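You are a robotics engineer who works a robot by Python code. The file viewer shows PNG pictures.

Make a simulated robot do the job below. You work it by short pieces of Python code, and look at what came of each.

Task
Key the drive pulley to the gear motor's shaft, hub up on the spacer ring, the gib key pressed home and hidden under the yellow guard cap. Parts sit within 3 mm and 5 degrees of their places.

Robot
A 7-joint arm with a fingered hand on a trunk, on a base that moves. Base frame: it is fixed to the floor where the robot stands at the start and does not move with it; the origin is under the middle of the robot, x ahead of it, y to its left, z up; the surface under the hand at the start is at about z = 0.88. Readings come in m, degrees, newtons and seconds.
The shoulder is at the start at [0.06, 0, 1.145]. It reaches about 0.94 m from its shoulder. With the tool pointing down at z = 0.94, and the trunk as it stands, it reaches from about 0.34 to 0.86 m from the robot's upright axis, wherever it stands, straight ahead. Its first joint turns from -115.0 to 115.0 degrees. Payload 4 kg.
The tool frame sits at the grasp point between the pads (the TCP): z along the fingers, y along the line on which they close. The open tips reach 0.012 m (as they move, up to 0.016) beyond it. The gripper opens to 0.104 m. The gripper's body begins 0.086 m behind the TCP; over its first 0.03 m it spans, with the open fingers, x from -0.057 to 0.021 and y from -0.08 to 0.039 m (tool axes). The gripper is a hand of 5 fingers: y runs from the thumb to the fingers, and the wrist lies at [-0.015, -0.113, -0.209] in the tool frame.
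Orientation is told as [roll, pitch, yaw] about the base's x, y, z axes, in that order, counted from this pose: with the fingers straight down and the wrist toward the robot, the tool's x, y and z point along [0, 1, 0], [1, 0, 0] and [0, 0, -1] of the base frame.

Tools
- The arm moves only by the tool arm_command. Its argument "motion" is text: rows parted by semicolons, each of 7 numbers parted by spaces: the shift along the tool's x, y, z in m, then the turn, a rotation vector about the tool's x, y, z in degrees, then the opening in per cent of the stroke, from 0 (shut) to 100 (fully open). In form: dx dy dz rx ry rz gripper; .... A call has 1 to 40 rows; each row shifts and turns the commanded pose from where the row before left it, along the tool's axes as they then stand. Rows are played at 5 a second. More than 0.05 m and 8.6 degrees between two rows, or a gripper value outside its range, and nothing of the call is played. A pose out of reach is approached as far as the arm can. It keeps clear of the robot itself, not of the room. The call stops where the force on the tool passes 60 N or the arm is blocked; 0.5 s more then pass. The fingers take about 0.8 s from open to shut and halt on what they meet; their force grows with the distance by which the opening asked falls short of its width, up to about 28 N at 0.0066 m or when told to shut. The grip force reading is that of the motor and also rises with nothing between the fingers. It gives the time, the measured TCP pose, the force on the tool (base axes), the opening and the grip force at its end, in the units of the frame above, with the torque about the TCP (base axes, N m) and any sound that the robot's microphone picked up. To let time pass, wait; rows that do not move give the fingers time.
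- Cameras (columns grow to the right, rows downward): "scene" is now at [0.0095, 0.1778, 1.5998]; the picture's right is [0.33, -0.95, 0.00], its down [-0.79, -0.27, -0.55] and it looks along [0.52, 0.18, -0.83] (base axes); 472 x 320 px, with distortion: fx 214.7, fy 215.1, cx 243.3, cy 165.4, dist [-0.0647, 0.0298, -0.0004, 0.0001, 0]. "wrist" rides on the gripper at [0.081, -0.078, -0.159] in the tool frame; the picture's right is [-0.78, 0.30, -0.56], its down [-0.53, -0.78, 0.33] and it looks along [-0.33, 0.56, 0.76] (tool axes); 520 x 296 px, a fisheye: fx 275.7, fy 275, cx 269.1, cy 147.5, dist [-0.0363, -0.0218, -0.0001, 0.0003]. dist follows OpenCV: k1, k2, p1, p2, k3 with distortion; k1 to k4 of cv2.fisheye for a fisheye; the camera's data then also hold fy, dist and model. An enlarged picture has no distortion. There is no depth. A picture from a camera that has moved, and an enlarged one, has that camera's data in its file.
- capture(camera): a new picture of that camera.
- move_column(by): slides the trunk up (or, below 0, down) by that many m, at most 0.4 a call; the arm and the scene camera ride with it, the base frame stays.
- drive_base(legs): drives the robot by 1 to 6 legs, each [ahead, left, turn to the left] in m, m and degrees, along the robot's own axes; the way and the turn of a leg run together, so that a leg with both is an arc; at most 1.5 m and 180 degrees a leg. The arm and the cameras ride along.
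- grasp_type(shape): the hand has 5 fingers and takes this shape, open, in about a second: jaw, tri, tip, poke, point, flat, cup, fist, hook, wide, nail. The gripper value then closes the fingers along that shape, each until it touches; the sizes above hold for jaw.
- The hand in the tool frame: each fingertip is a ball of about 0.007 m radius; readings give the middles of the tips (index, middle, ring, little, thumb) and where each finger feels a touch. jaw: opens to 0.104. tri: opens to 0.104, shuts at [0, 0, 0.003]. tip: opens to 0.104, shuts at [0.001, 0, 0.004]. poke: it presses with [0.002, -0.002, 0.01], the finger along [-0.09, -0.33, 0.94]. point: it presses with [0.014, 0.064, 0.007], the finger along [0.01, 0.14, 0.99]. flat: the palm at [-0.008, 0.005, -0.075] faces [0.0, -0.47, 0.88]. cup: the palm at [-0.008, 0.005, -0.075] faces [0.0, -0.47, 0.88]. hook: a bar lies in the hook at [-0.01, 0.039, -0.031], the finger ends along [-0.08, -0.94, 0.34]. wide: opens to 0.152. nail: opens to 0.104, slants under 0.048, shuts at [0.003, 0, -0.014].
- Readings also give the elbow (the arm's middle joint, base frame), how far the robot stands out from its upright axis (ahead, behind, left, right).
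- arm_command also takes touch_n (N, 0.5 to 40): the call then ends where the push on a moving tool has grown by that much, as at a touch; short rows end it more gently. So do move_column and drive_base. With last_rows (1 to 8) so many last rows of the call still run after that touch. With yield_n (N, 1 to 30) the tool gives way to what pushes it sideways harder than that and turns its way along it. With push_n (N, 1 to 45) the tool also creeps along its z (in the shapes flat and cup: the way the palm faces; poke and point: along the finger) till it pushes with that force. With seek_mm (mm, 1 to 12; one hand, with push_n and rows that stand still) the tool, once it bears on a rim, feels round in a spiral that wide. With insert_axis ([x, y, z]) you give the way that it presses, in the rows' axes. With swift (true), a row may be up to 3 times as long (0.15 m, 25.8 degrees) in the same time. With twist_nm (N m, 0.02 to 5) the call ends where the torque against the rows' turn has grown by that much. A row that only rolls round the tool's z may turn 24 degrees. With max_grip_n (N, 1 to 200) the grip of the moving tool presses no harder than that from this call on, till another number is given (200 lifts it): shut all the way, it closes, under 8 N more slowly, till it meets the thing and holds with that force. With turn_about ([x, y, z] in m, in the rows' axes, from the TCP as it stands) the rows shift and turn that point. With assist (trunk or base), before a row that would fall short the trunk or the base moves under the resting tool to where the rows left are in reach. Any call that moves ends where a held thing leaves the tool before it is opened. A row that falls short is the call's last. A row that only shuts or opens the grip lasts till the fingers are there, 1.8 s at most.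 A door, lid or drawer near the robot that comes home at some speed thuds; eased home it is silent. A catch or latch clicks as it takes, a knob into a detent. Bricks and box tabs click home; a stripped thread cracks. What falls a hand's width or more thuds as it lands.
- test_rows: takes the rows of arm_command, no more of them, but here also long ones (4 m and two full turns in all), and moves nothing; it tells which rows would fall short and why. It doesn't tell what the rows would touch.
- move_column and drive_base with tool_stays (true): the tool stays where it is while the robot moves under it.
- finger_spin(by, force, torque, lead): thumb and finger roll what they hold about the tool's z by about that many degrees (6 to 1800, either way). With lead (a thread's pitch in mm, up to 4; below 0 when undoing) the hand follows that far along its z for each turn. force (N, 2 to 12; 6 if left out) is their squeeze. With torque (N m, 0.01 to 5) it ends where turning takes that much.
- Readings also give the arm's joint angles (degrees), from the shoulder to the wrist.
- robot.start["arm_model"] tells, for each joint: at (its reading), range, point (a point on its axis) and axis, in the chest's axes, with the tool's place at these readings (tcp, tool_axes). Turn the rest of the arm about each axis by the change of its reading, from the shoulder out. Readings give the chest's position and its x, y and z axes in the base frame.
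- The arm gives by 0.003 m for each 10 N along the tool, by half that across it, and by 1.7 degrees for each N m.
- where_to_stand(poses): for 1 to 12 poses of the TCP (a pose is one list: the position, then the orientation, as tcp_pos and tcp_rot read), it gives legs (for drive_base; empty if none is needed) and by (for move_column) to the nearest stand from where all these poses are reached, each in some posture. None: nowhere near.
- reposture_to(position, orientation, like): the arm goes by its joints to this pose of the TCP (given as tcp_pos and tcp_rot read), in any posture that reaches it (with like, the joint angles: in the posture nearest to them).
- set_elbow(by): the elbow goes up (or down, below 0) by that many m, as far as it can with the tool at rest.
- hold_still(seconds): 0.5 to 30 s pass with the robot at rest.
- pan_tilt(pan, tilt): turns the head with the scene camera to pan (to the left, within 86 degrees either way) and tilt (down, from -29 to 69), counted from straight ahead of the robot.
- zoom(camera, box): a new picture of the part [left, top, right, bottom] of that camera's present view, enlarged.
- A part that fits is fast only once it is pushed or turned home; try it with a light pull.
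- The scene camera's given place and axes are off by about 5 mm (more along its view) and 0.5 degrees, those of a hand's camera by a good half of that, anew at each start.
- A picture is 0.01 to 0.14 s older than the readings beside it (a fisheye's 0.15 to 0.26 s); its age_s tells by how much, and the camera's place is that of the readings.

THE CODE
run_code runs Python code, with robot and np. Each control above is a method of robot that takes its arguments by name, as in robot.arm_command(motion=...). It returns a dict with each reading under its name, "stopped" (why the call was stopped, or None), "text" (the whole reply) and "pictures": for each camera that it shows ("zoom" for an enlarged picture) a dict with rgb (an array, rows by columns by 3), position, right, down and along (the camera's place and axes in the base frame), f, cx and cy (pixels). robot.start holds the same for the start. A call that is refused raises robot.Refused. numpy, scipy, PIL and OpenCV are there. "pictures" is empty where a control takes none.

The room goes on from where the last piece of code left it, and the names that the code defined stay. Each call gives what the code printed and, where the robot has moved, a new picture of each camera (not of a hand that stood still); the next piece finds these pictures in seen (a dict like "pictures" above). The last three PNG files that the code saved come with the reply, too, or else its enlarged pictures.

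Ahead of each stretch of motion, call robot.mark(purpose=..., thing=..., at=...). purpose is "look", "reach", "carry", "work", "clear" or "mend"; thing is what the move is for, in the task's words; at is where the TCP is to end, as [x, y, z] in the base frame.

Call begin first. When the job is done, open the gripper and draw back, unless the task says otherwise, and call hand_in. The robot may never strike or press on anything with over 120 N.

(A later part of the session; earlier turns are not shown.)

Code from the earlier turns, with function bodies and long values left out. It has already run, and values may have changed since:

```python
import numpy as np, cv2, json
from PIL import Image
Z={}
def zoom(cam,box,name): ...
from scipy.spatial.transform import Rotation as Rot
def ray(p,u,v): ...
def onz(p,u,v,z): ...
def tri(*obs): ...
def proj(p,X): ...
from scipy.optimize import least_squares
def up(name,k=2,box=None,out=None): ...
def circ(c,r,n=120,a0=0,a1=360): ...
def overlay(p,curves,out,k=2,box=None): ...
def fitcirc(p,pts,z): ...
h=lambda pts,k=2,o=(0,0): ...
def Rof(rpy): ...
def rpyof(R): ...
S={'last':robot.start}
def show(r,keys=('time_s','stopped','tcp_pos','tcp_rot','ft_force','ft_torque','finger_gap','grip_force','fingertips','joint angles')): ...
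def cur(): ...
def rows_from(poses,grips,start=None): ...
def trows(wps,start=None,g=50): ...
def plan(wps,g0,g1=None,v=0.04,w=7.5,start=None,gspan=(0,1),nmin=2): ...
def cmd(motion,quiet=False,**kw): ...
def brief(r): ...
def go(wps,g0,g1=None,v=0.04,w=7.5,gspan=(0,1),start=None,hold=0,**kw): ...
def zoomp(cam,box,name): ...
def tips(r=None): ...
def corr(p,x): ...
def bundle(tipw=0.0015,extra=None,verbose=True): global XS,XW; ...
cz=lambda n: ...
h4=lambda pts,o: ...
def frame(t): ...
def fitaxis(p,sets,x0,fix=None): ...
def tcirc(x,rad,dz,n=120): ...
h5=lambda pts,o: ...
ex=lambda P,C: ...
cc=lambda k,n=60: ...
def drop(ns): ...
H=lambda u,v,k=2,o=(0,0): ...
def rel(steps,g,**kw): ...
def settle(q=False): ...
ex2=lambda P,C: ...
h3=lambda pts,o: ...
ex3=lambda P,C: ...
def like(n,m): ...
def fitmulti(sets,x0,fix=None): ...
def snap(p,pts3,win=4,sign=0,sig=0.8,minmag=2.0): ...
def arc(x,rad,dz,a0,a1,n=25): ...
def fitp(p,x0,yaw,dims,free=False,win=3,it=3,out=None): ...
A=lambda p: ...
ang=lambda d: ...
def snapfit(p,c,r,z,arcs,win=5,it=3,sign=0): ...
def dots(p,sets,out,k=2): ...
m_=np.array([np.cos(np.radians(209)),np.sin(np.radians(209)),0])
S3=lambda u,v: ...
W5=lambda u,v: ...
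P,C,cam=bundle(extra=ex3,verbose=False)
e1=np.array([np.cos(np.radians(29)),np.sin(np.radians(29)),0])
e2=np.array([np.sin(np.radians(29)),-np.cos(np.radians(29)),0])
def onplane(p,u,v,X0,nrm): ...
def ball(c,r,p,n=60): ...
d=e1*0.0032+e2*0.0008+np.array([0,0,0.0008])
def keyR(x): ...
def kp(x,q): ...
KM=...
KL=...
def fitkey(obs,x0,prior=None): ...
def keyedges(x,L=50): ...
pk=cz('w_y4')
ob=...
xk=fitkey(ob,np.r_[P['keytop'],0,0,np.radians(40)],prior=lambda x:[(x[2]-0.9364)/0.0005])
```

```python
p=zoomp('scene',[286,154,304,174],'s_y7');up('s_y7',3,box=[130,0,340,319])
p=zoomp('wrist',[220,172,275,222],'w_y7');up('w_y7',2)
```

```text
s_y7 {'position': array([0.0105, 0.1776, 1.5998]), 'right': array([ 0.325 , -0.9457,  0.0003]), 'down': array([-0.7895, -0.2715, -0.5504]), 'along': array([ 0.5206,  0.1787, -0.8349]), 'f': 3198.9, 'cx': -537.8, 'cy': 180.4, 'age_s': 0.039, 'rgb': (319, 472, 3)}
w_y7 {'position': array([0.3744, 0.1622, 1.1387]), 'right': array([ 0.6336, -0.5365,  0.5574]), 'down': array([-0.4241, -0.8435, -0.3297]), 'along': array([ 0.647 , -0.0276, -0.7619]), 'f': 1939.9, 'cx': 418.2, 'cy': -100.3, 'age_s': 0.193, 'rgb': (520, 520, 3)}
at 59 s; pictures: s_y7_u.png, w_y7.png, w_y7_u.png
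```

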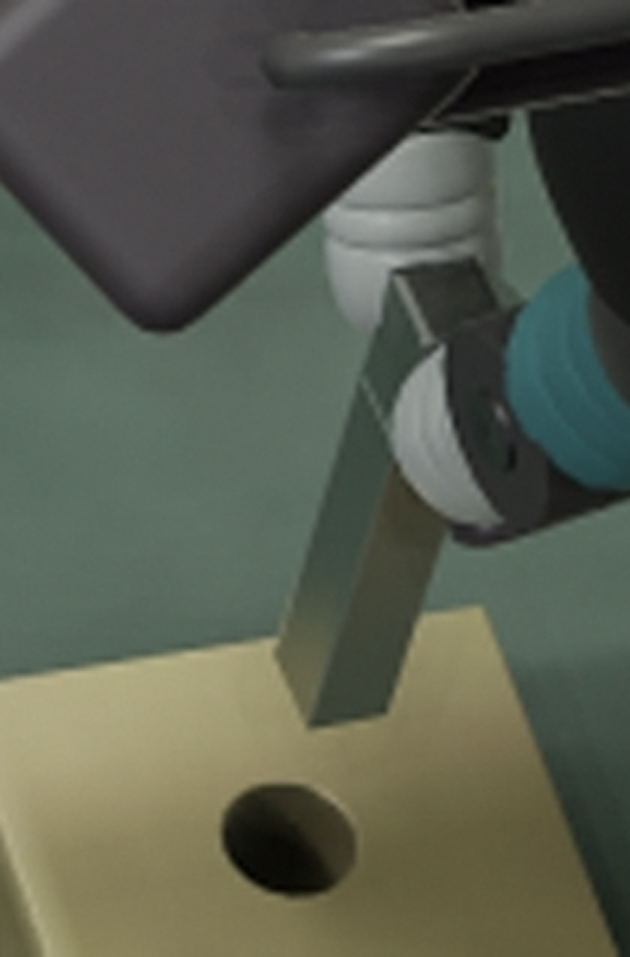

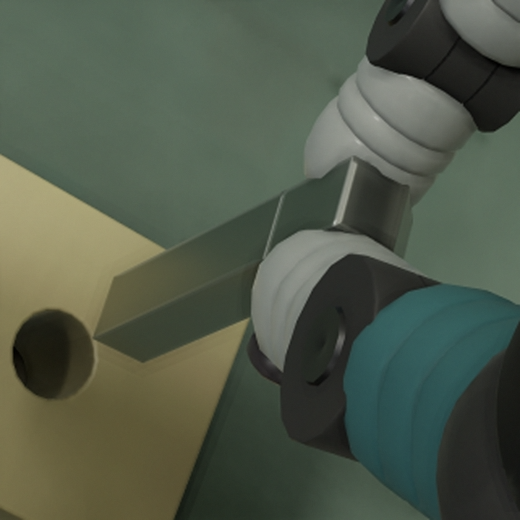

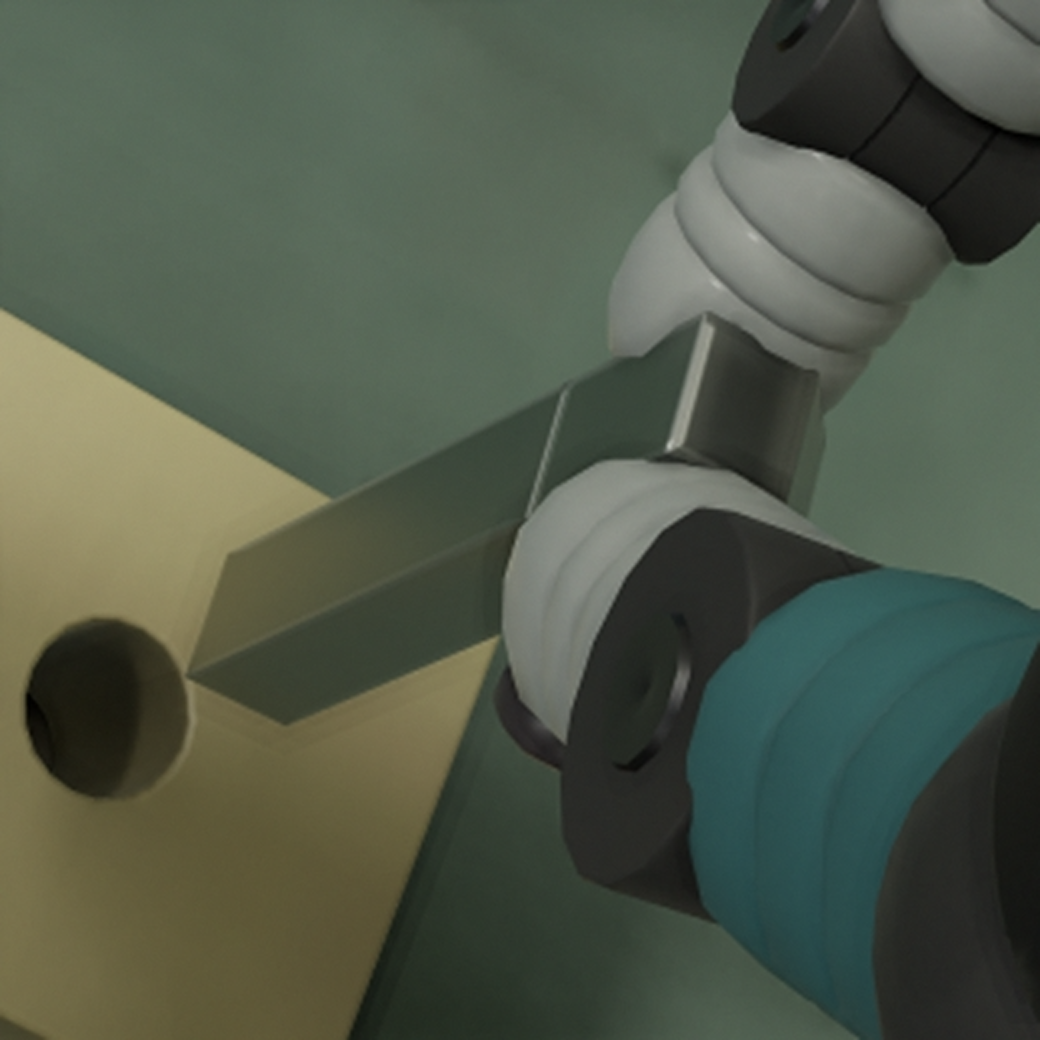

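```python
pw=cz('w_y7');ps=cz('s_y7');SS=lambda u,v:H(u,v,3,(130,0))
def fitkey2(obs,x0,L0=47,T0=3.2,freeL=True,shift=None):
    # x: pose, length, front face, and a small shift of the scene picture
    def res(y):
        x=y[:6];L,T=y[6],y[7];r=[]
        M=dict(KM,ebf=(4,-3.6,-L),ebn=(-4,-3.6,-L),efn=(-4,T,-L),eff=(4,T,-L))
        for p,k,uv,sg in obs:
            o=y[8:10] if p is shift else 0
            if k in KL:
                a,b=proj(p,kp(x,KL[k]))+o;d=(b-a)/np.linalg.norm(b-a);w=np.array(uv)-a;r.append((d[0]*w[1]-d[1]*w[0])/sg)
            else: r+=list((proj(p,kp(x,M[k]))[0]+o-uv)/sg)
        r+=[(L-L0)/(5 if freeL else 0.05),(T-T0)/(1 if freeL else 0.02),y[8]/4,y[9]/4]
        return np.array(r)
    s=least_squares(res,np.r_[x0,L0,T0,0,0],x_scale=[1e-3]*3+[0.02]*3+[1]*4);sd=np.sqrt(np.diag(np.linalg.inv(s.jac.T@s.jac)))
    print('key top',s.x[:3],'tilt,yaw',np.degrees(s.x[3:6]),'L,T,shift',s.x[6:],'\n sd',sd[:3],np.degrees(sd[3:6]),sd[6:],'max',np.abs(s.fun).max())
    return s.x
ob=[(pw,k,H(*q),1) for k,q in(('tbf',(706,314)),('tbn',(666,453)),('ubf',(567,386)),('ubn',(526,520)),('tff',(818,372)),('ebf',(229,553)),('ebn',(187,677)),('efn',(288,725)),('fn',(498,635)))]
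ob+=[(ps,k,SS(*q),1.2) for k,q in(('tbf',(392,270)),('ubf',(360,379)),('ebf',(275,655)),('ebn',(310,729)),('efn',(387,713)),('tff',(472,257)),('fn',(443,538)),('bn',(393,465)))]
y=fitkey2(ob,np.r_[0.48,0.132,0.982,0,0,np.radians(33)],shift=ps)
xk=y[:6];KLEN,KT=y[6:8]
overlay(pw,[keyedges(xk,KLEN)],'ov.png')
p0,Rc=cur()
Rk=frame(xk[3:5])@Rot.from_euler('z',xk[5]).as_matrix()
tipk=kp(xk,(0,(KT-3.6)/2,-KLEN))[0]
tip_t=Rc.T@(tipk-p0);Rk_t=Rc.T@Rk
print('tip in tool',tip_t)
SLOT=np.r_[C['shaft'][:2]+0.0117*m_[:2],1.0248]
Rt=Rot.from_euler('z',-61.5,degrees=True).as_matrix()@Rk_t.T
tt=SLOT+[0,0,0.008]-Rt@tip_t;ot=rpyof(Rt);print(SLOT,tt,ot)
W=[((0.484,0.15,1.04),(0,0,22)),((0.495,0.26,1.10),(ot[0]/2,ot[1]/2,-30)),((tt[0],tt[1]-0.008,1.10),(ot[0],ot[1],ot[2]+6)),(tt,ot)]
poses,gs=plan(W,0,v=0.03,w=7)
print(len(poses),robot.test_rows(motion=rows_from(poses,gs))['text'])
```

```text
key top [0.4809 0.1319 0.9819] tilt,yaw [-1.4526  4.6999 31.4945] L,T,shift [49.1418  3.2872 -3.6782  1.1148] 
 sd [0.0007 0.0002 0.001 ] [0.1405 0.5138 0.4603] [0.556  0.1452 0.5216 0.8133] max 1.2762757825266249
tip in tool [ 0.004  -0.0043  0.0462]
[0.5004 0.3245 1.0248] [0.4979 0.3227 1.0793] [ -1.1933  -4.6181 -64.1562]
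17 every row is in reach
fingertips at the last pose, as now bent (base frame): [[0.503, 0.315, 1.077], [0.488, 0.325, 1.138], [0.471, 0.32, 1.145], [0.46, 0.317, 1.15], [0.496, 0.331, 1.078]]
at 59 s; pictures: scene, wrist, ov.png
```

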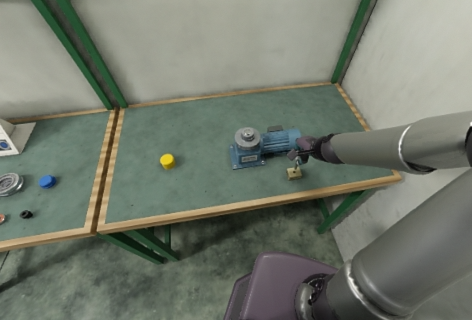

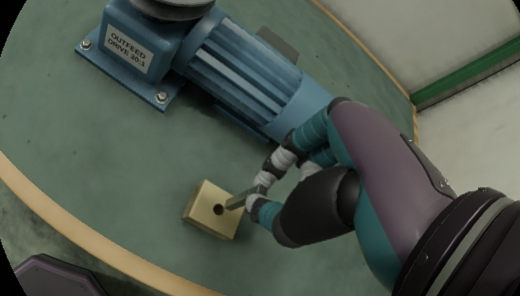

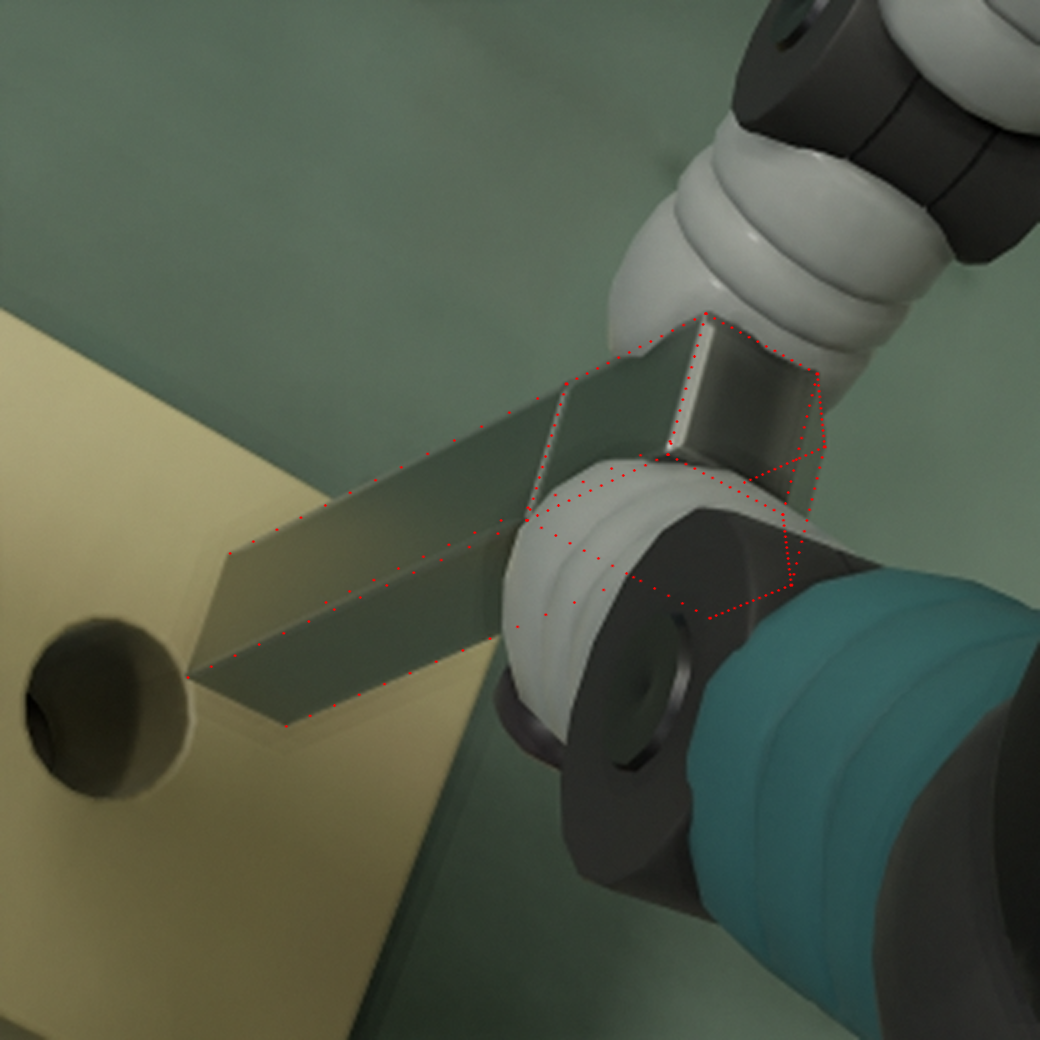

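```python
r=cmd(rows_from(poses,gs),quiet=True);print(r['stopped'])
settle()
print('err',tt-np.array(S['last']['tcp_pos']))
p=zoomp('wrist',[195,165,280,245],'w_y8');up('w_y8',2)
p=zoomp('scene',[232,113,264,146],'s_y8');up('s_y8',2)
```

```text
None
time_s: 63.1
tcp_pos: [0.4969, 0.322, 1.0796]
tcp_rot: [-1.3, -4.9, -64.0]
ft_force: [0.3, 0.7, -0.6]
mean force: [0.08, -0.18, -0.07]
ft_torque: [-0.01, 0.03, -0.03]
finger_gap: 0.0119
grip_force: 16.3
fingertips: [[0.0033, 0.0084, 0.0024], [-0.0081, -0.003, -0.0592], [-0.0252, -0.0037, -0.0667], [-0.037, -0.0068, -0.0711], [0.0017, -0.0083, 0.0006]]
touch: [[0.003, 0.0051, 0.0017], -, -, -, [0.0024, -0.0024, 0.0023]]
joint angles: [-73.7, 50.8, -46.3, 66.9, -6.5, 83.3, 102.0]
err [ 0.001   0.0007 -0.0003]
w_y8 {'position': array([0.5324, 0.4407, 1.2304]), 'right': array([-0.5775, -0.5566,  0.5972]), 'down': array([-0.8151,  0.4348, -0.383 ]), 'along': array([-0.0466, -0.7079, -0.7048]), 'f': 1565.3, 'cx': 454.7, 'cy': -90.4, 'age_s': 0.192, 'rgb': (520, 520, 3)}
s_y8 {'position': array([0.0103, 0.1801, 1.5996]), 'right': array([ 0.325 , -0.9457,  0.0018]), 'down': array([-0.7894, -0.2724, -0.5501]), 'along': array([ 0.5207,  0.1774, -0.8351]), 'f': 2066.4, 'cx': 190.6, 'cy': 505.1, 'age_s': 0.038, 'rgb': (319, 472, 3)}
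at 63 s; pictures: scene, wrist, w_y8_u.png, s_y8.png, s_y8_u.png
```

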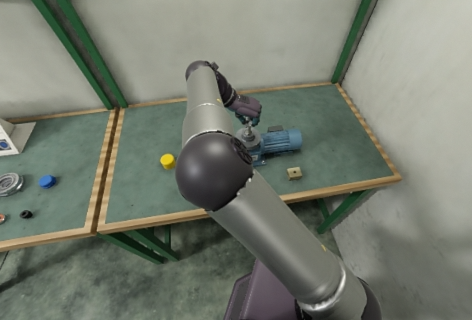

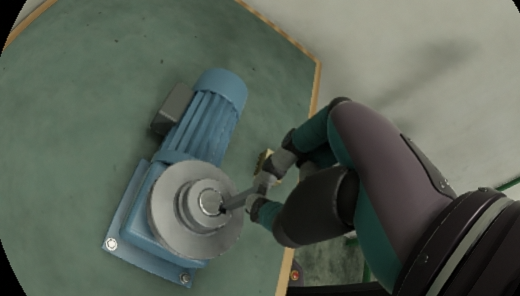

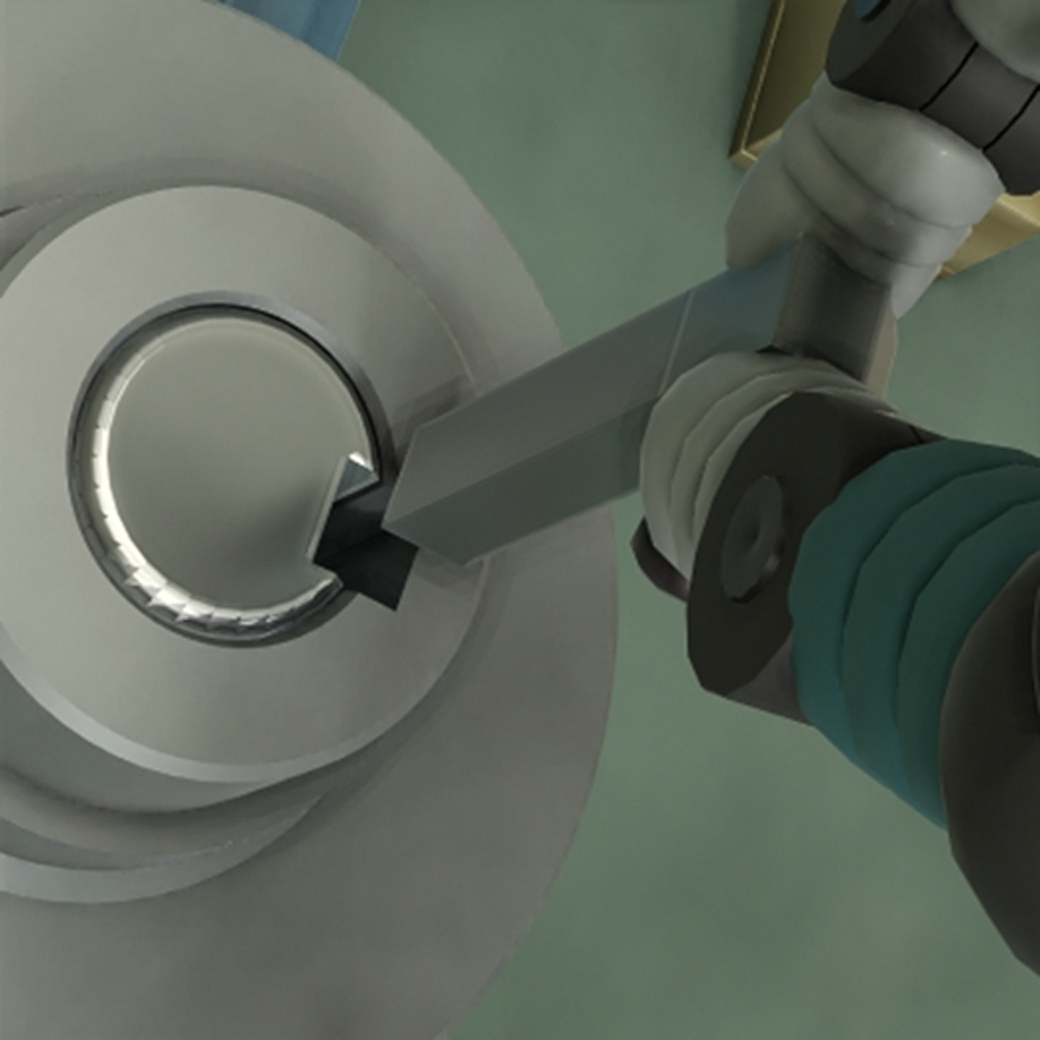

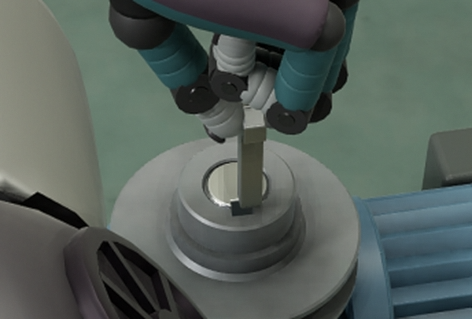

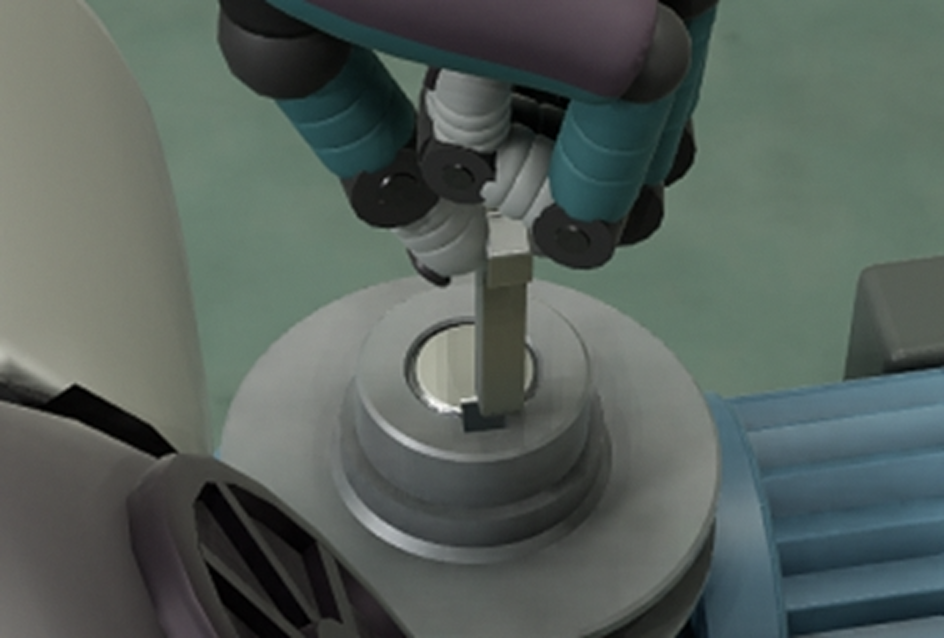

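```python
p=zoomp('wrist',[208,172,278,226],'w_y9');up('w_y9',2)
p=zoomp('scene',[241,121,257,139],'s_y9');up('s_y9',4,box=[140,20,330,300])
```

```text
w_y9 {'position': array([0.5324, 0.4407, 1.2304]), 'right': array([-0.5775, -0.5566,  0.5972]), 'down': array([-0.8151,  0.4348, -0.383 ]), 'along': array([-0.0466, -0.7079, -0.7048]), 'f': 1939.9, 'cx': 453.7, 'cy': -117.8, 'age_s': 0.192, 'rgb': (520, 520, 3)}
s_y9 {'position': array([0.0103, 0.1801, 1.5996]), 'right': array([ 0.325 , -0.9457,  0.0018]), 'down': array([-0.7894, -0.2724, -0.5501]), 'along': array([ 0.5207,  0.1774, -0.8351]), 'f': 3198.9, 'cx': 151.1, 'cy': 686.9, 'age_s': 0.038, 'rgb': (319, 472, 3)}
at 63 s; pictures: w_y9_u.png, s_y9.png, s_y9_u.png
```

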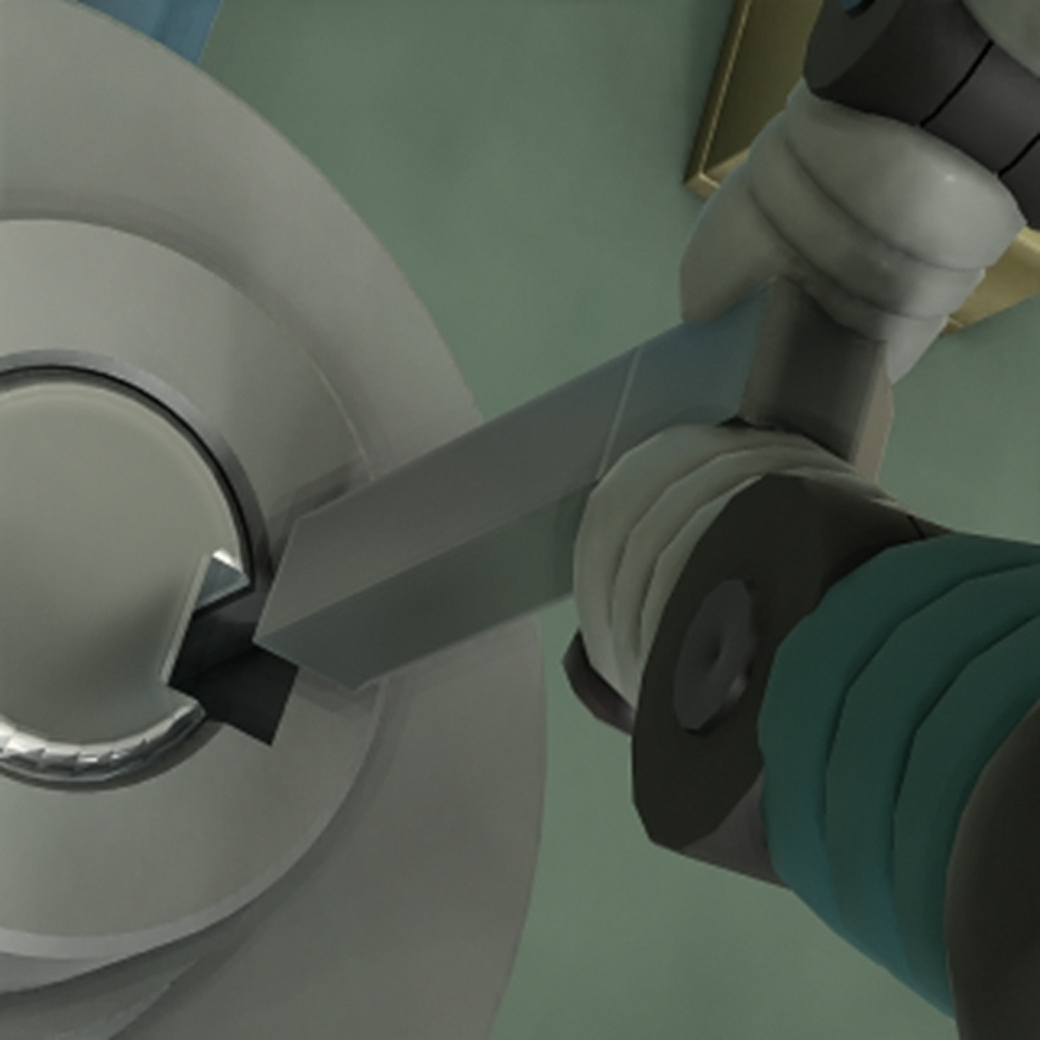

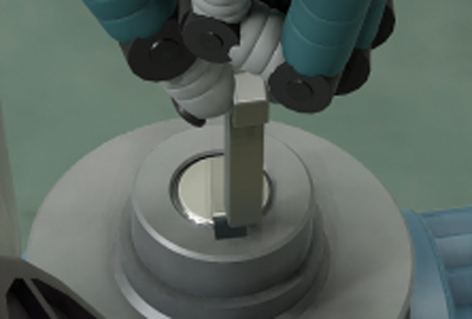

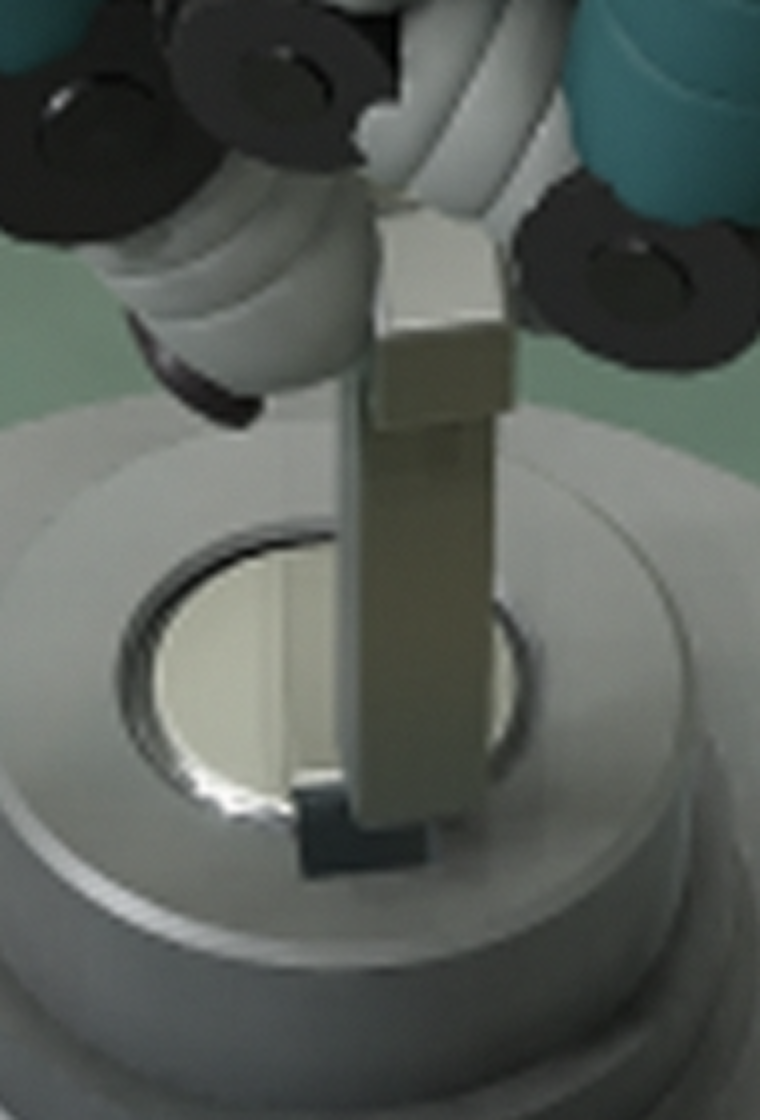

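```python
def joint(pw,ps,kobs,sobs,xk0,L0=49.1,T0=3.3,verbose=True):
    SM={'pon':(-4.25,15.4,0),'pof':(4.25,15.4,0),'pin':(-4.25,12.2,0),'pif':(4.25,12.2,0),'sfn':(-4.3,8,-0.7),'sff':(4.3,8,-0.7)}
    def res(y):
        x=y[:6];L,T=y[6],y[7];r=[]
        M=dict(KM,ebf=(4,-3.6,-L),ebn=(-4,-3.6,-L),efn=(-4,T,-L),eff=(4,T,-L))
        for p,k,uv,sg in kobs:
            o=y[8:10] if p is ps else 0
            if k in KL:
                a,b=proj(p,kp(x,KL[k]))+o;d=(b-a)/np.linalg.norm(b-a);w=np.array(uv)-a;r.append((d[0]*w[1]-d[1]*w[0])/sg)
            else: r+=list((proj(p,kp(x,M[k]))[0]+o-uv)/sg)
        for p,k,uv,sg in sobs:
            o=y[8:10] if p is ps else 0
            if k=='bore':
                X=onz(p,*(np.array(uv)-o),y[12]);r.append((np.linalg.norm(X[:2]-y[10:12])-y[15]*1e-3)/(sg*np.linalg.norm(X-p['position'])/p['f']))
            else:
                xs=np.r_[y[10:13],0,0,y[13] if k[0]=='p' else y[14]]
                r+=list((proj(p,kp(xs,SM[k]))[0]+o-uv)/sg)
        r+=[(L-L0)/0.5,(T-T0)/0.15,y[8]/5,y[9]/5,(y[12]-1.0248)/0.001,(y[15]-13.1)/0.2]
        return np.array(r)
    y0=np.r_[xk0,L0,T0,0,0,0.511,0.33,1.0248,np.radians(-62),np.radians(-61),13.1]
    s=least_squares(res,y0,x_scale=[1e-3]*3+[0.02]*3+[1]*4+[1e-3]*3+[0.02]*2+[1]);y=s.x
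    def out(y):
        tip=kp(y[:6],(0,(y[7]-3.6)/2,-y[6]))[0];xs=np.r_[y[10:13],0,0,(y[13]+y[14])/2]
        return keyR(xs).T@(tip-kp(xs,(0,11.7,0))[0])*1e3
    J=np.array([(out(y+np.eye(len(y))[i]*1e-6)-out(y))/1e-6 for i in range(len(y))]).T;cov=np.linalg.inv(s.jac.T@s.jac)
    print('key tilt,yaw',np.degrees(y[3:6]),'sd',np.degrees(np.sqrt(np.diag(cov))[3:6]),'L,T,shift',y[6:10],'\nhub',y[10:13],'yaws',np.degrees(y[13:15]),y[15],'max',np.abs(s.fun).max())
    print('tip - slot (across, outward, up) mm',out(y),'sd',np.sqrt(np.diag(J@cov@J.T)))
    return y
pw=cz('w_y9');ps=cz('s_y9');SS=lambda u,v:H(u,v,4,(140,20))
kobs=[(pw,k,H(*q),1) for k,q in(('tbf',(775,278)),('tbn',(738,420)),('ubf',(640,347)),('ubn',(598,483)),('tff',(886,341)),('ebf',(299,519)),('ebn',(254,640)),('efn',(356,691)),('fn',(570,599)))]
kobs+=[(ps,k,SS(*q),1.0) for k,q in(('efn',(358,828)),('eff',(485,819)),('ntn',(385,335)),('ntf',(513,321)),('nbn',(382,428)),('nbf',(510,412)),('bn',(336,500)),('ff',(493,500)),('ff',(488,700)))]
sobs=[(pw,k,H(*q),1) for k,q in(('pon',(272,746)),('pin',(207,716)),('sfn',(168,684)),('sff',(216,560)),('bore',(60,350)),('bore',(160,378)),('bore',(235,455)),('bore',(266,545)),('bore',(170,762)),('bore',(85,791)),('bore',(10,780)))]
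sobs+=[(ps,k,SS(*q),1) for k,q in(('pon',(302,880)),('pof',(436,866)),('sfn',(295,790)),('bore',(115,680)),('bore',(160,580)),('bore',(260,527)),('bore',(541,680)),('bore',(150,770)))]
y=joint(pw,ps,kobs,sobs,np.r_[0.5,0.322,1.082,0,0,np.radians(-61)])
xs=np.r_[y[10:13],0,0,y[13]]
slot=np.concatenate([kp(xs,np.linspace(a,b,8)) for a,b in (((-4.25,8,0),(4.25,8,0)),((4.25,8,0),(4.25,15.4,0)),((4.25,15.4,0),(-4.25,15.4,0)),((-4.25,15.4,0),(-4.25,8,0)))])
overlay(pw,[keyedges(y[:6],y[6]),slot],'ov.png')
q=dict(ps);q['cx']+=y[8];q['cy']+=y[9]
overlay(q,[keyedges(y[:6],y[6]),slot],'ov2.png',k=4,box=[140,20,330,300])
```

```text
key tilt,yaw [ -1.0776   0.3889 -61.8259] sd [0.1617 0.1078 0.4134] L,T,shift [50.895   3.4368 -2.0435 -5.1262] 
hub [0.51   0.3296 1.0249] yaws [-63.6568 -59.8577] 12.963409881726788 max 7.230612879776231
tip - slot (across, outward, up) mm [2.2204 1.8265 5.9383] sd [0.1151 0.0992 0.1939]
at 63 s; pictures: ov.png, ov2.png
```

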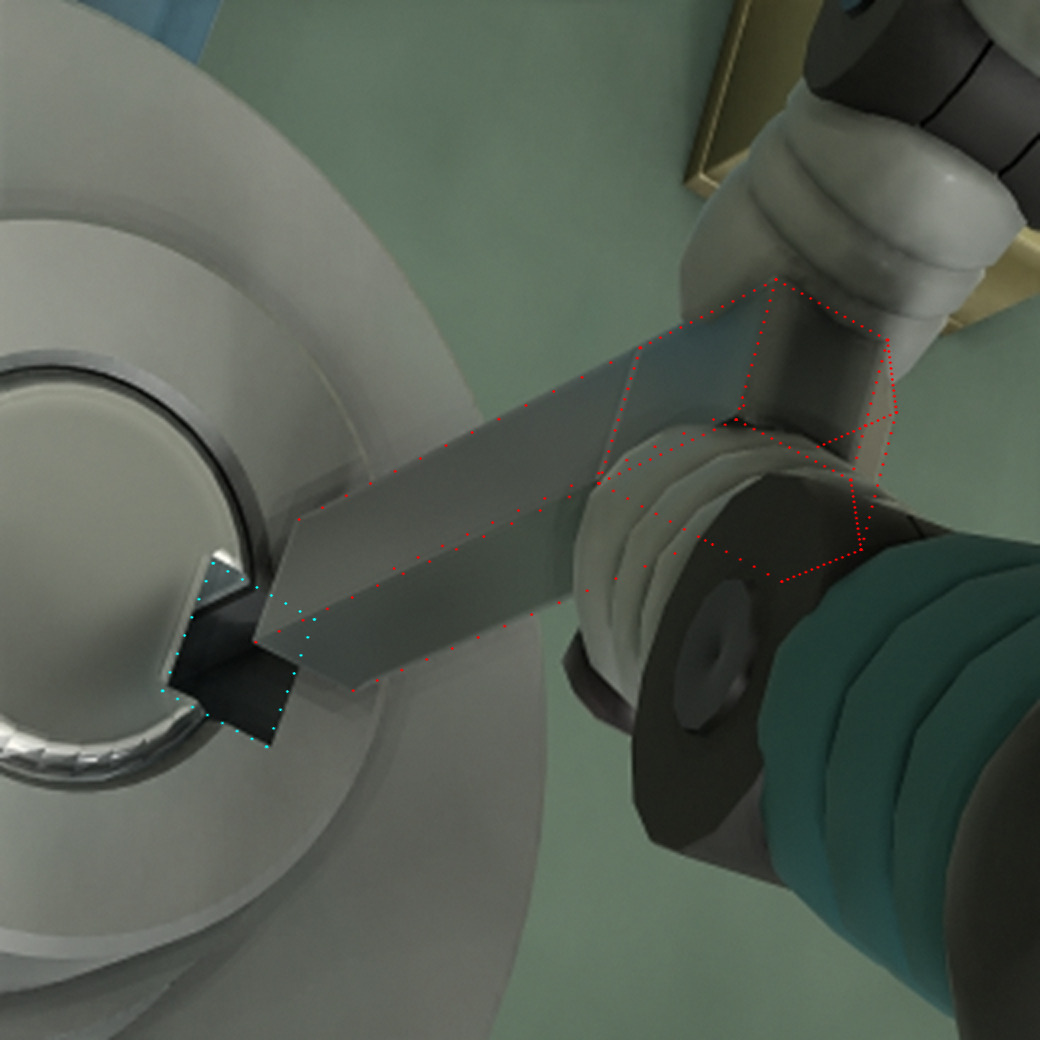

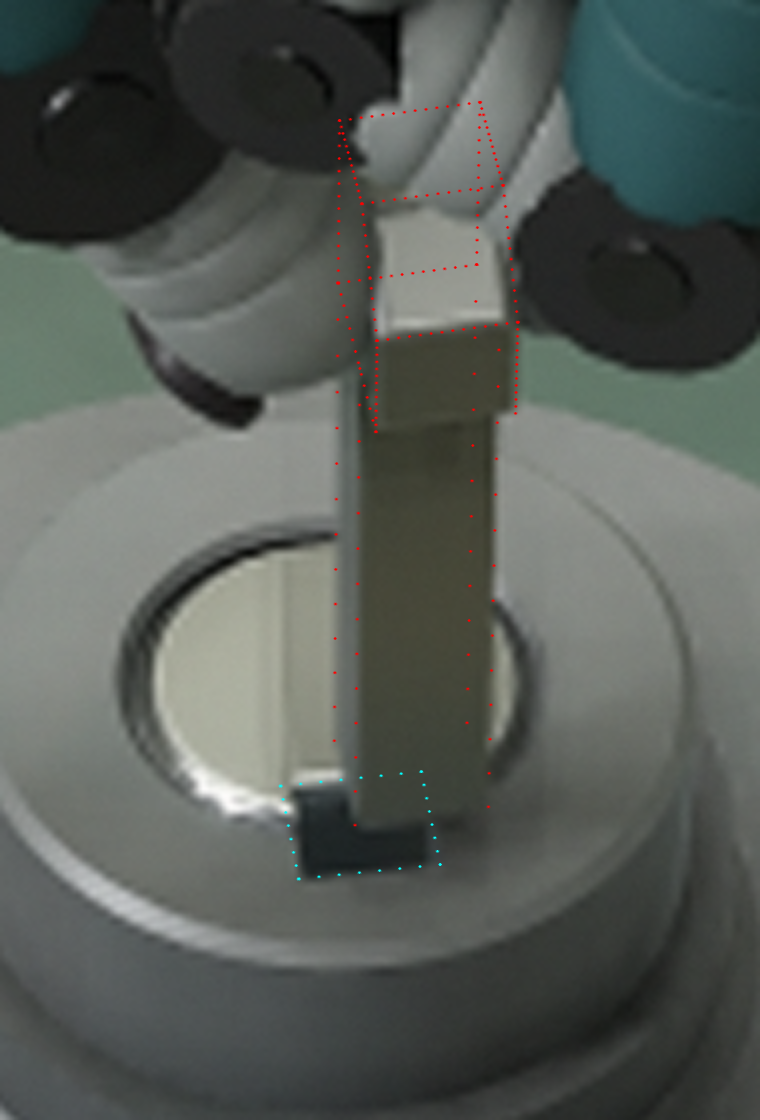

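```python
im=Z['w_y9']['rgb'][240:390,60:200].astype(float)
im=np.clip((im/255)**0.6*255,0,255).astype(np.uint8)
Image.fromarray(cv2.resize(im,None,fx=7,fy=7,interpolation=cv2.INTER_CUBIC)).save('ov.png')
im=Z['s_y9']['rgb'][195:250,200:275].astype(float)
im=np.clip((im/255)**0.7*255*1.1,0,255).astype(np.uint8)
Image.fromarray(cv2.resize(im,None,fx=12,fy=12,interpolation=cv2.INTER_CUBIC)).save('ov2.png')
p8=cz('w_y8')
b=snapfit(p8,y[10:12],0.013,1.0249,[(-140,190)],win=4);print(b[:3])
a=snapfit(p8,y[10:12],0.021,1.0249,[(-100,-10),(90,150)],win=4);print(a[:3])
c_=snapfit(p8,y[10:12],0.0105,1.0249,[(-20,170)],win=3);print(c_[:3])
dots(p8,[b[3],a[3],c_[3]],'ov3.png')
```

```text
(array([0.51  , 0.3297]), np.float64(0.01302377876610369), np.float64(2.0566216688872214e-05))
(array([0.51  , 0.3297]), np.float64(0.021071662239546478), np.float64(2.89254156772209e-05))
(array([0.5103, 0.3297]), np.float64(0.010683511806071638), np.float64(2.8813968845784778e-05))
at 63 s; pictures: ov.png, ov2.png, ov3.png
```

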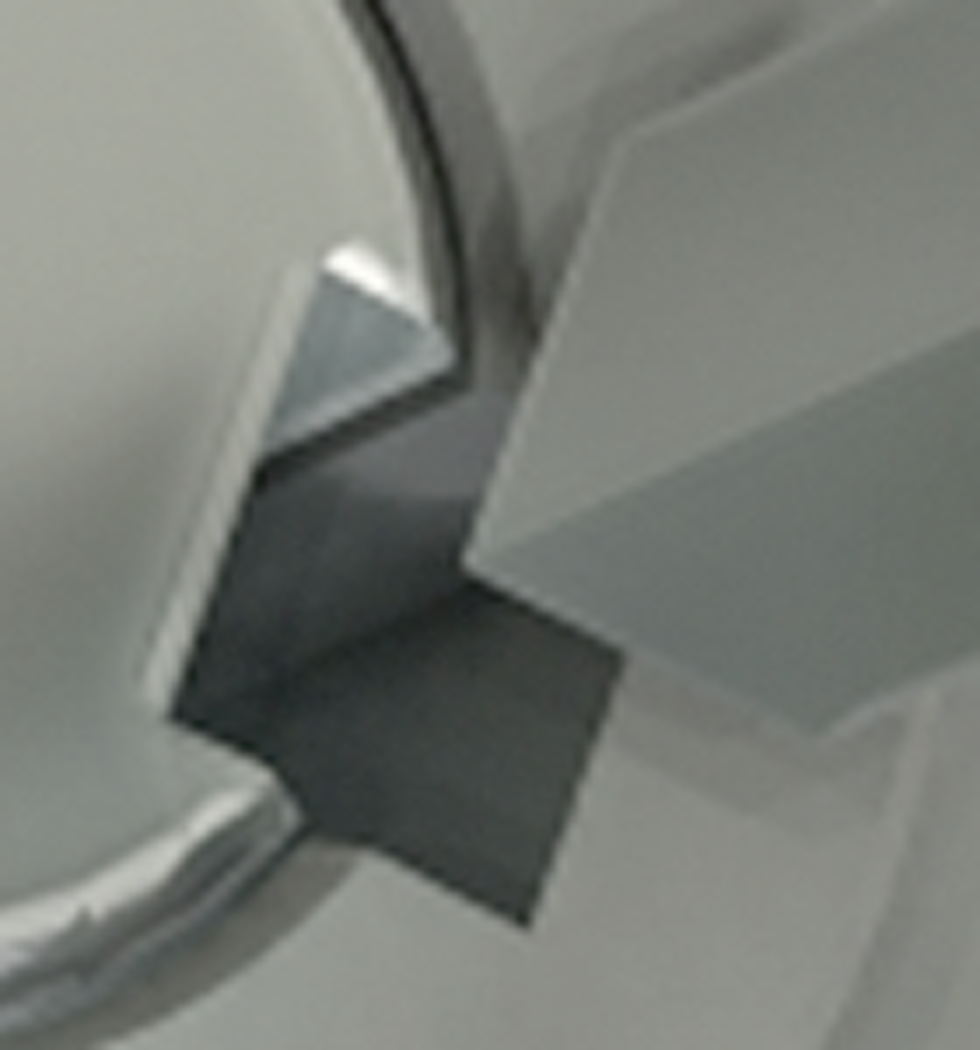

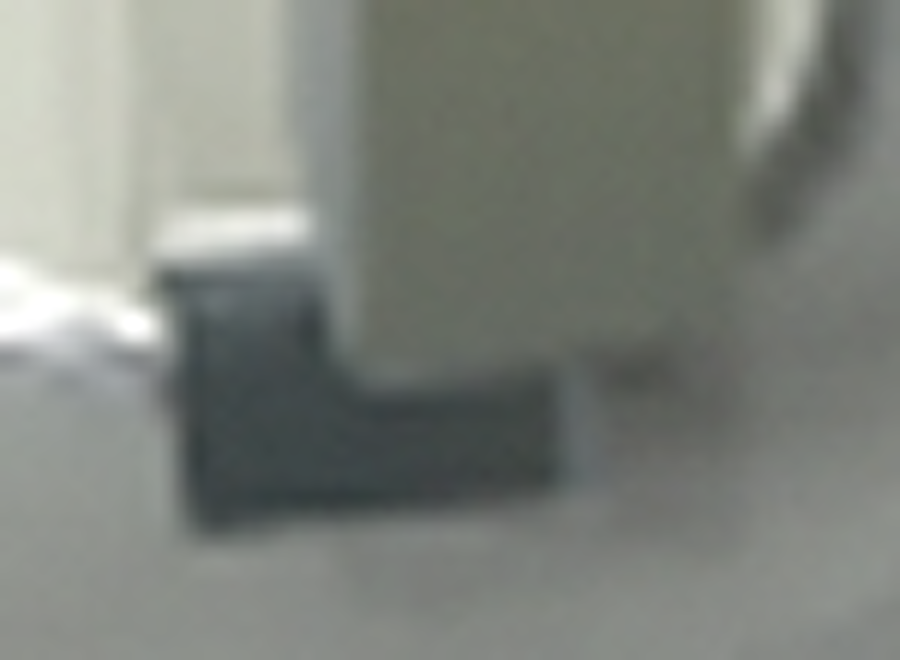

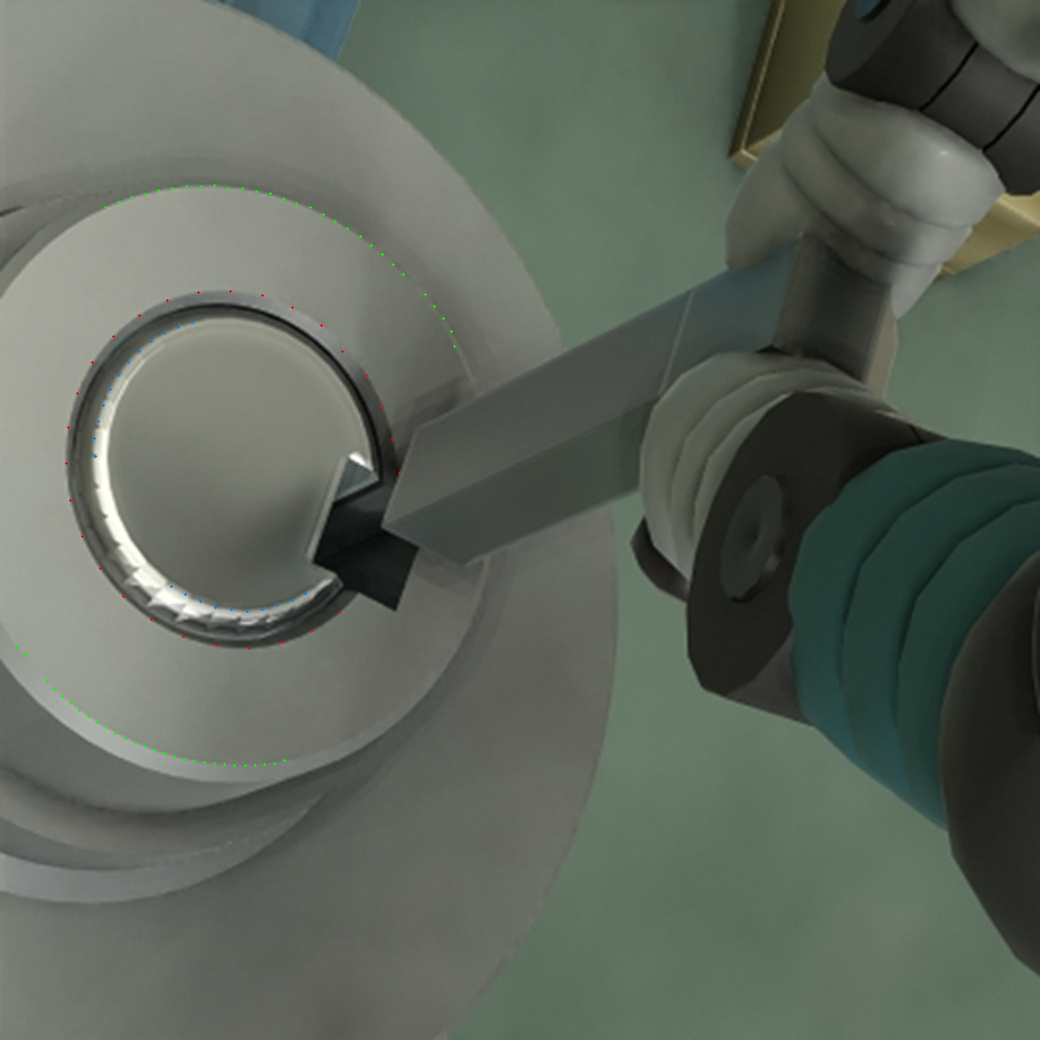

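```python
H7=lambda u,v:H(u,v,7,(60,240))
cen=np.r_[b[0],1.0249];Rs=keyR(np.r_[0,0,0,0,0,np.radians(-61.5)])
loc=lambda X:(Rs.T@(X-cen)*1e3).round(2)
for nm,q,dz in (('pon',(527,930),0),('pin',(365,848),0),('p outer',(627,655),0),('sfn',(170,717),-0.0006),('sn',(272,772),-0.0006),('sff',(322,270),-0.0006),('sf',(440,335),-0.0006),('sf top',(352,243),0),('floor top',(140,700),0),('floor top',(295,262),0)):
    print(nm,loc(onz(pw,*H7(*q),1.0249+dz)))
# inner far corner of the pulley's keyway: a vertical edge
for q in ((470,590),(270,690)):
    o,d=ray(pw,*H7(*q));n_=Rs[:,1];X=o+d*((cen+n_*0.0154-o)@n_)/(d@n_);print('far corner',loc(X))
for k,q in (('ebf',(4,-3.6)),('ebn',(-4,-3.6)),('efn',(-4,y[7])),('eff',(4,y[7]))): print(k,loc(kp(y[:6],(*q,-y[6]))[0]))
kobs2=[o for o in kobs]
sobs2=[o for o in sobs if o[1] not in('sfn','sff')]+[(pw,'sfn',H7(170,717),2),(pw,'sff',H7(322,270),2)]
y2=joint(pw,ps,kobs2,sobs2,y[:6],L0=51)
```

```text
pon [-4.59 15.49  0.  ]
pin [-4.54 12.2   0.  ]
p outer [ 0.58 15.63  0.  ]
sfn [-3.74  8.33 -0.6 ]
sn [-3.82 10.4  -0.6 ]
sff [ 4.59  8.22 -0.6 ]
sf [ 4.51 10.67 -0.6 ]
sf top [5.01 8.34 0.  ]
floor top [-3.95  7.49  0.  ]
floor top [4.23 7.47 0.  ]
far corner [ 3.4  15.4  -7.05]
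far corner [  3.2   15.4  -14.44]
ebf [ 6.25 10.07  5.95]
ebn [-1.75 10.02  5.84]
efn [-1.79 17.06  5.94]
eff [ 6.21 17.1   6.05]
key tilt,yaw [ -1.2511   0.4235 -61.6565] sd [0.1607 0.1071 0.4156] L,T,shift [51.1586  3.3982 -2.1139 -4.7181] 
hub [0.5101 0.3297 1.0248] yaws [-63.2369 -59.1081] 13.026852509196678 max 6.048344802887584
tip - slot (across, outward, up) mm [2.1602 2.0206 5.9365] sd [0.1673 0.105  0.2011]
at 63 s; pictures: none, as the robot has not moved
```

```python
tip=kp(y2[:6],(0,(y2[7]-3.6)/2,-y2[6]))[0];print(loc(tip))
tgt=cen+Rs@np.array([-0.25,11.5,2.0])*1e-3
wv=np.array([1.2,-0.4,-0.4]);dR=Rot.from_rotvec(wv,degrees=True).as_matrix()
p0,Rc=cur();d=tgt+dR@(p0-tip)-p0;print(d)
r=rel([np.r_[d/2,wv/2]]*2,0,quiet=True)
settle();print('moved',np.array(S['last']['tcp_pos'])-p0)
def shots(n):
    zoomp('wrist',[208,172,278,226],'w_'+n);up('w_'+n,2)
    zoomp('scene',[241,121,257,139],'s_'+n);up('s_'+n,4,box=[140,20,330,300])
    im=Z['w_'+n]['rgb'][240:390,70:210].astype(float);im=np.clip((im/255)**0.6*255,0,255).astype(np.uint8)
    Image.fromarray(cv2.resize(im,None,fx=7,fy=7,interpolation=cv2.INTER_CUBIC)).save('ov.png')
shots('z1')
```

```text
[ 2.29 13.58  5.82]
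[ 0.0003  0.0022 -0.0038]
time_s: 64.4
tcp_pos: [0.4976, 0.3241, 1.0768]
tcp_rot: [-0.4, -3.8, -64.4]
ft_force: [0.2, 0.7, -0.8]
mean force: [-0.27, -0.43, -0.14]
ft_torque: [0.03, 0.01, 0.01]
finger_gap: 0.0119
grip_force: 16.2
fingertips: [[0.0033, 0.0084, 0.0024], [-0.0081, -0.003, -0.0592], [-0.0252, -0.0037, -0.0667], [-0.037, -0.0068, -0.0711], [0.0017, -0.0083, 0.0006]]
touch: [[0.0026, 0.0051, 0.0025], -, -, -, [0.0029, -0.0037, 0.0024]]
joint angles: [-73.6, 50.6, -46.1, 67.5, -5.7, 82.1, 102.8]
moved [ 0.0007  0.0021 -0.0028]
w_z1 {'position': array([0.5328, 0.4389, 1.2295]), 'right': array([-0.5838, -0.5675,  0.5807]), 'down': array([-0.8106,  0.4472, -0.378 ]), 'along': array([-0.0452, -0.6914, -0.7211]), 'f': 1939.9, 'cx': 453.7, 'cy': -117.8, 'age_s': 0.22, 'rgb': (520, 520, 3)}
s_z1 {'position': array([0.0103, 0.18  , 1.5996]), 'right': array([ 0.325 , -0.9457,  0.0018]), 'down': array([-0.7894, -0.2724, -0.5501]), 'along': array([ 0.5207,  0.1774, -0.8351]), 'f': 3198.9, 'cx': 151.1, 'cy': 686.9, 'age_s': 0.032, 'rgb': (319, 472, 3)}
at 64 s; pictures: scene, wrist, s_z1.png, s_z1_u.png, ov.png
```

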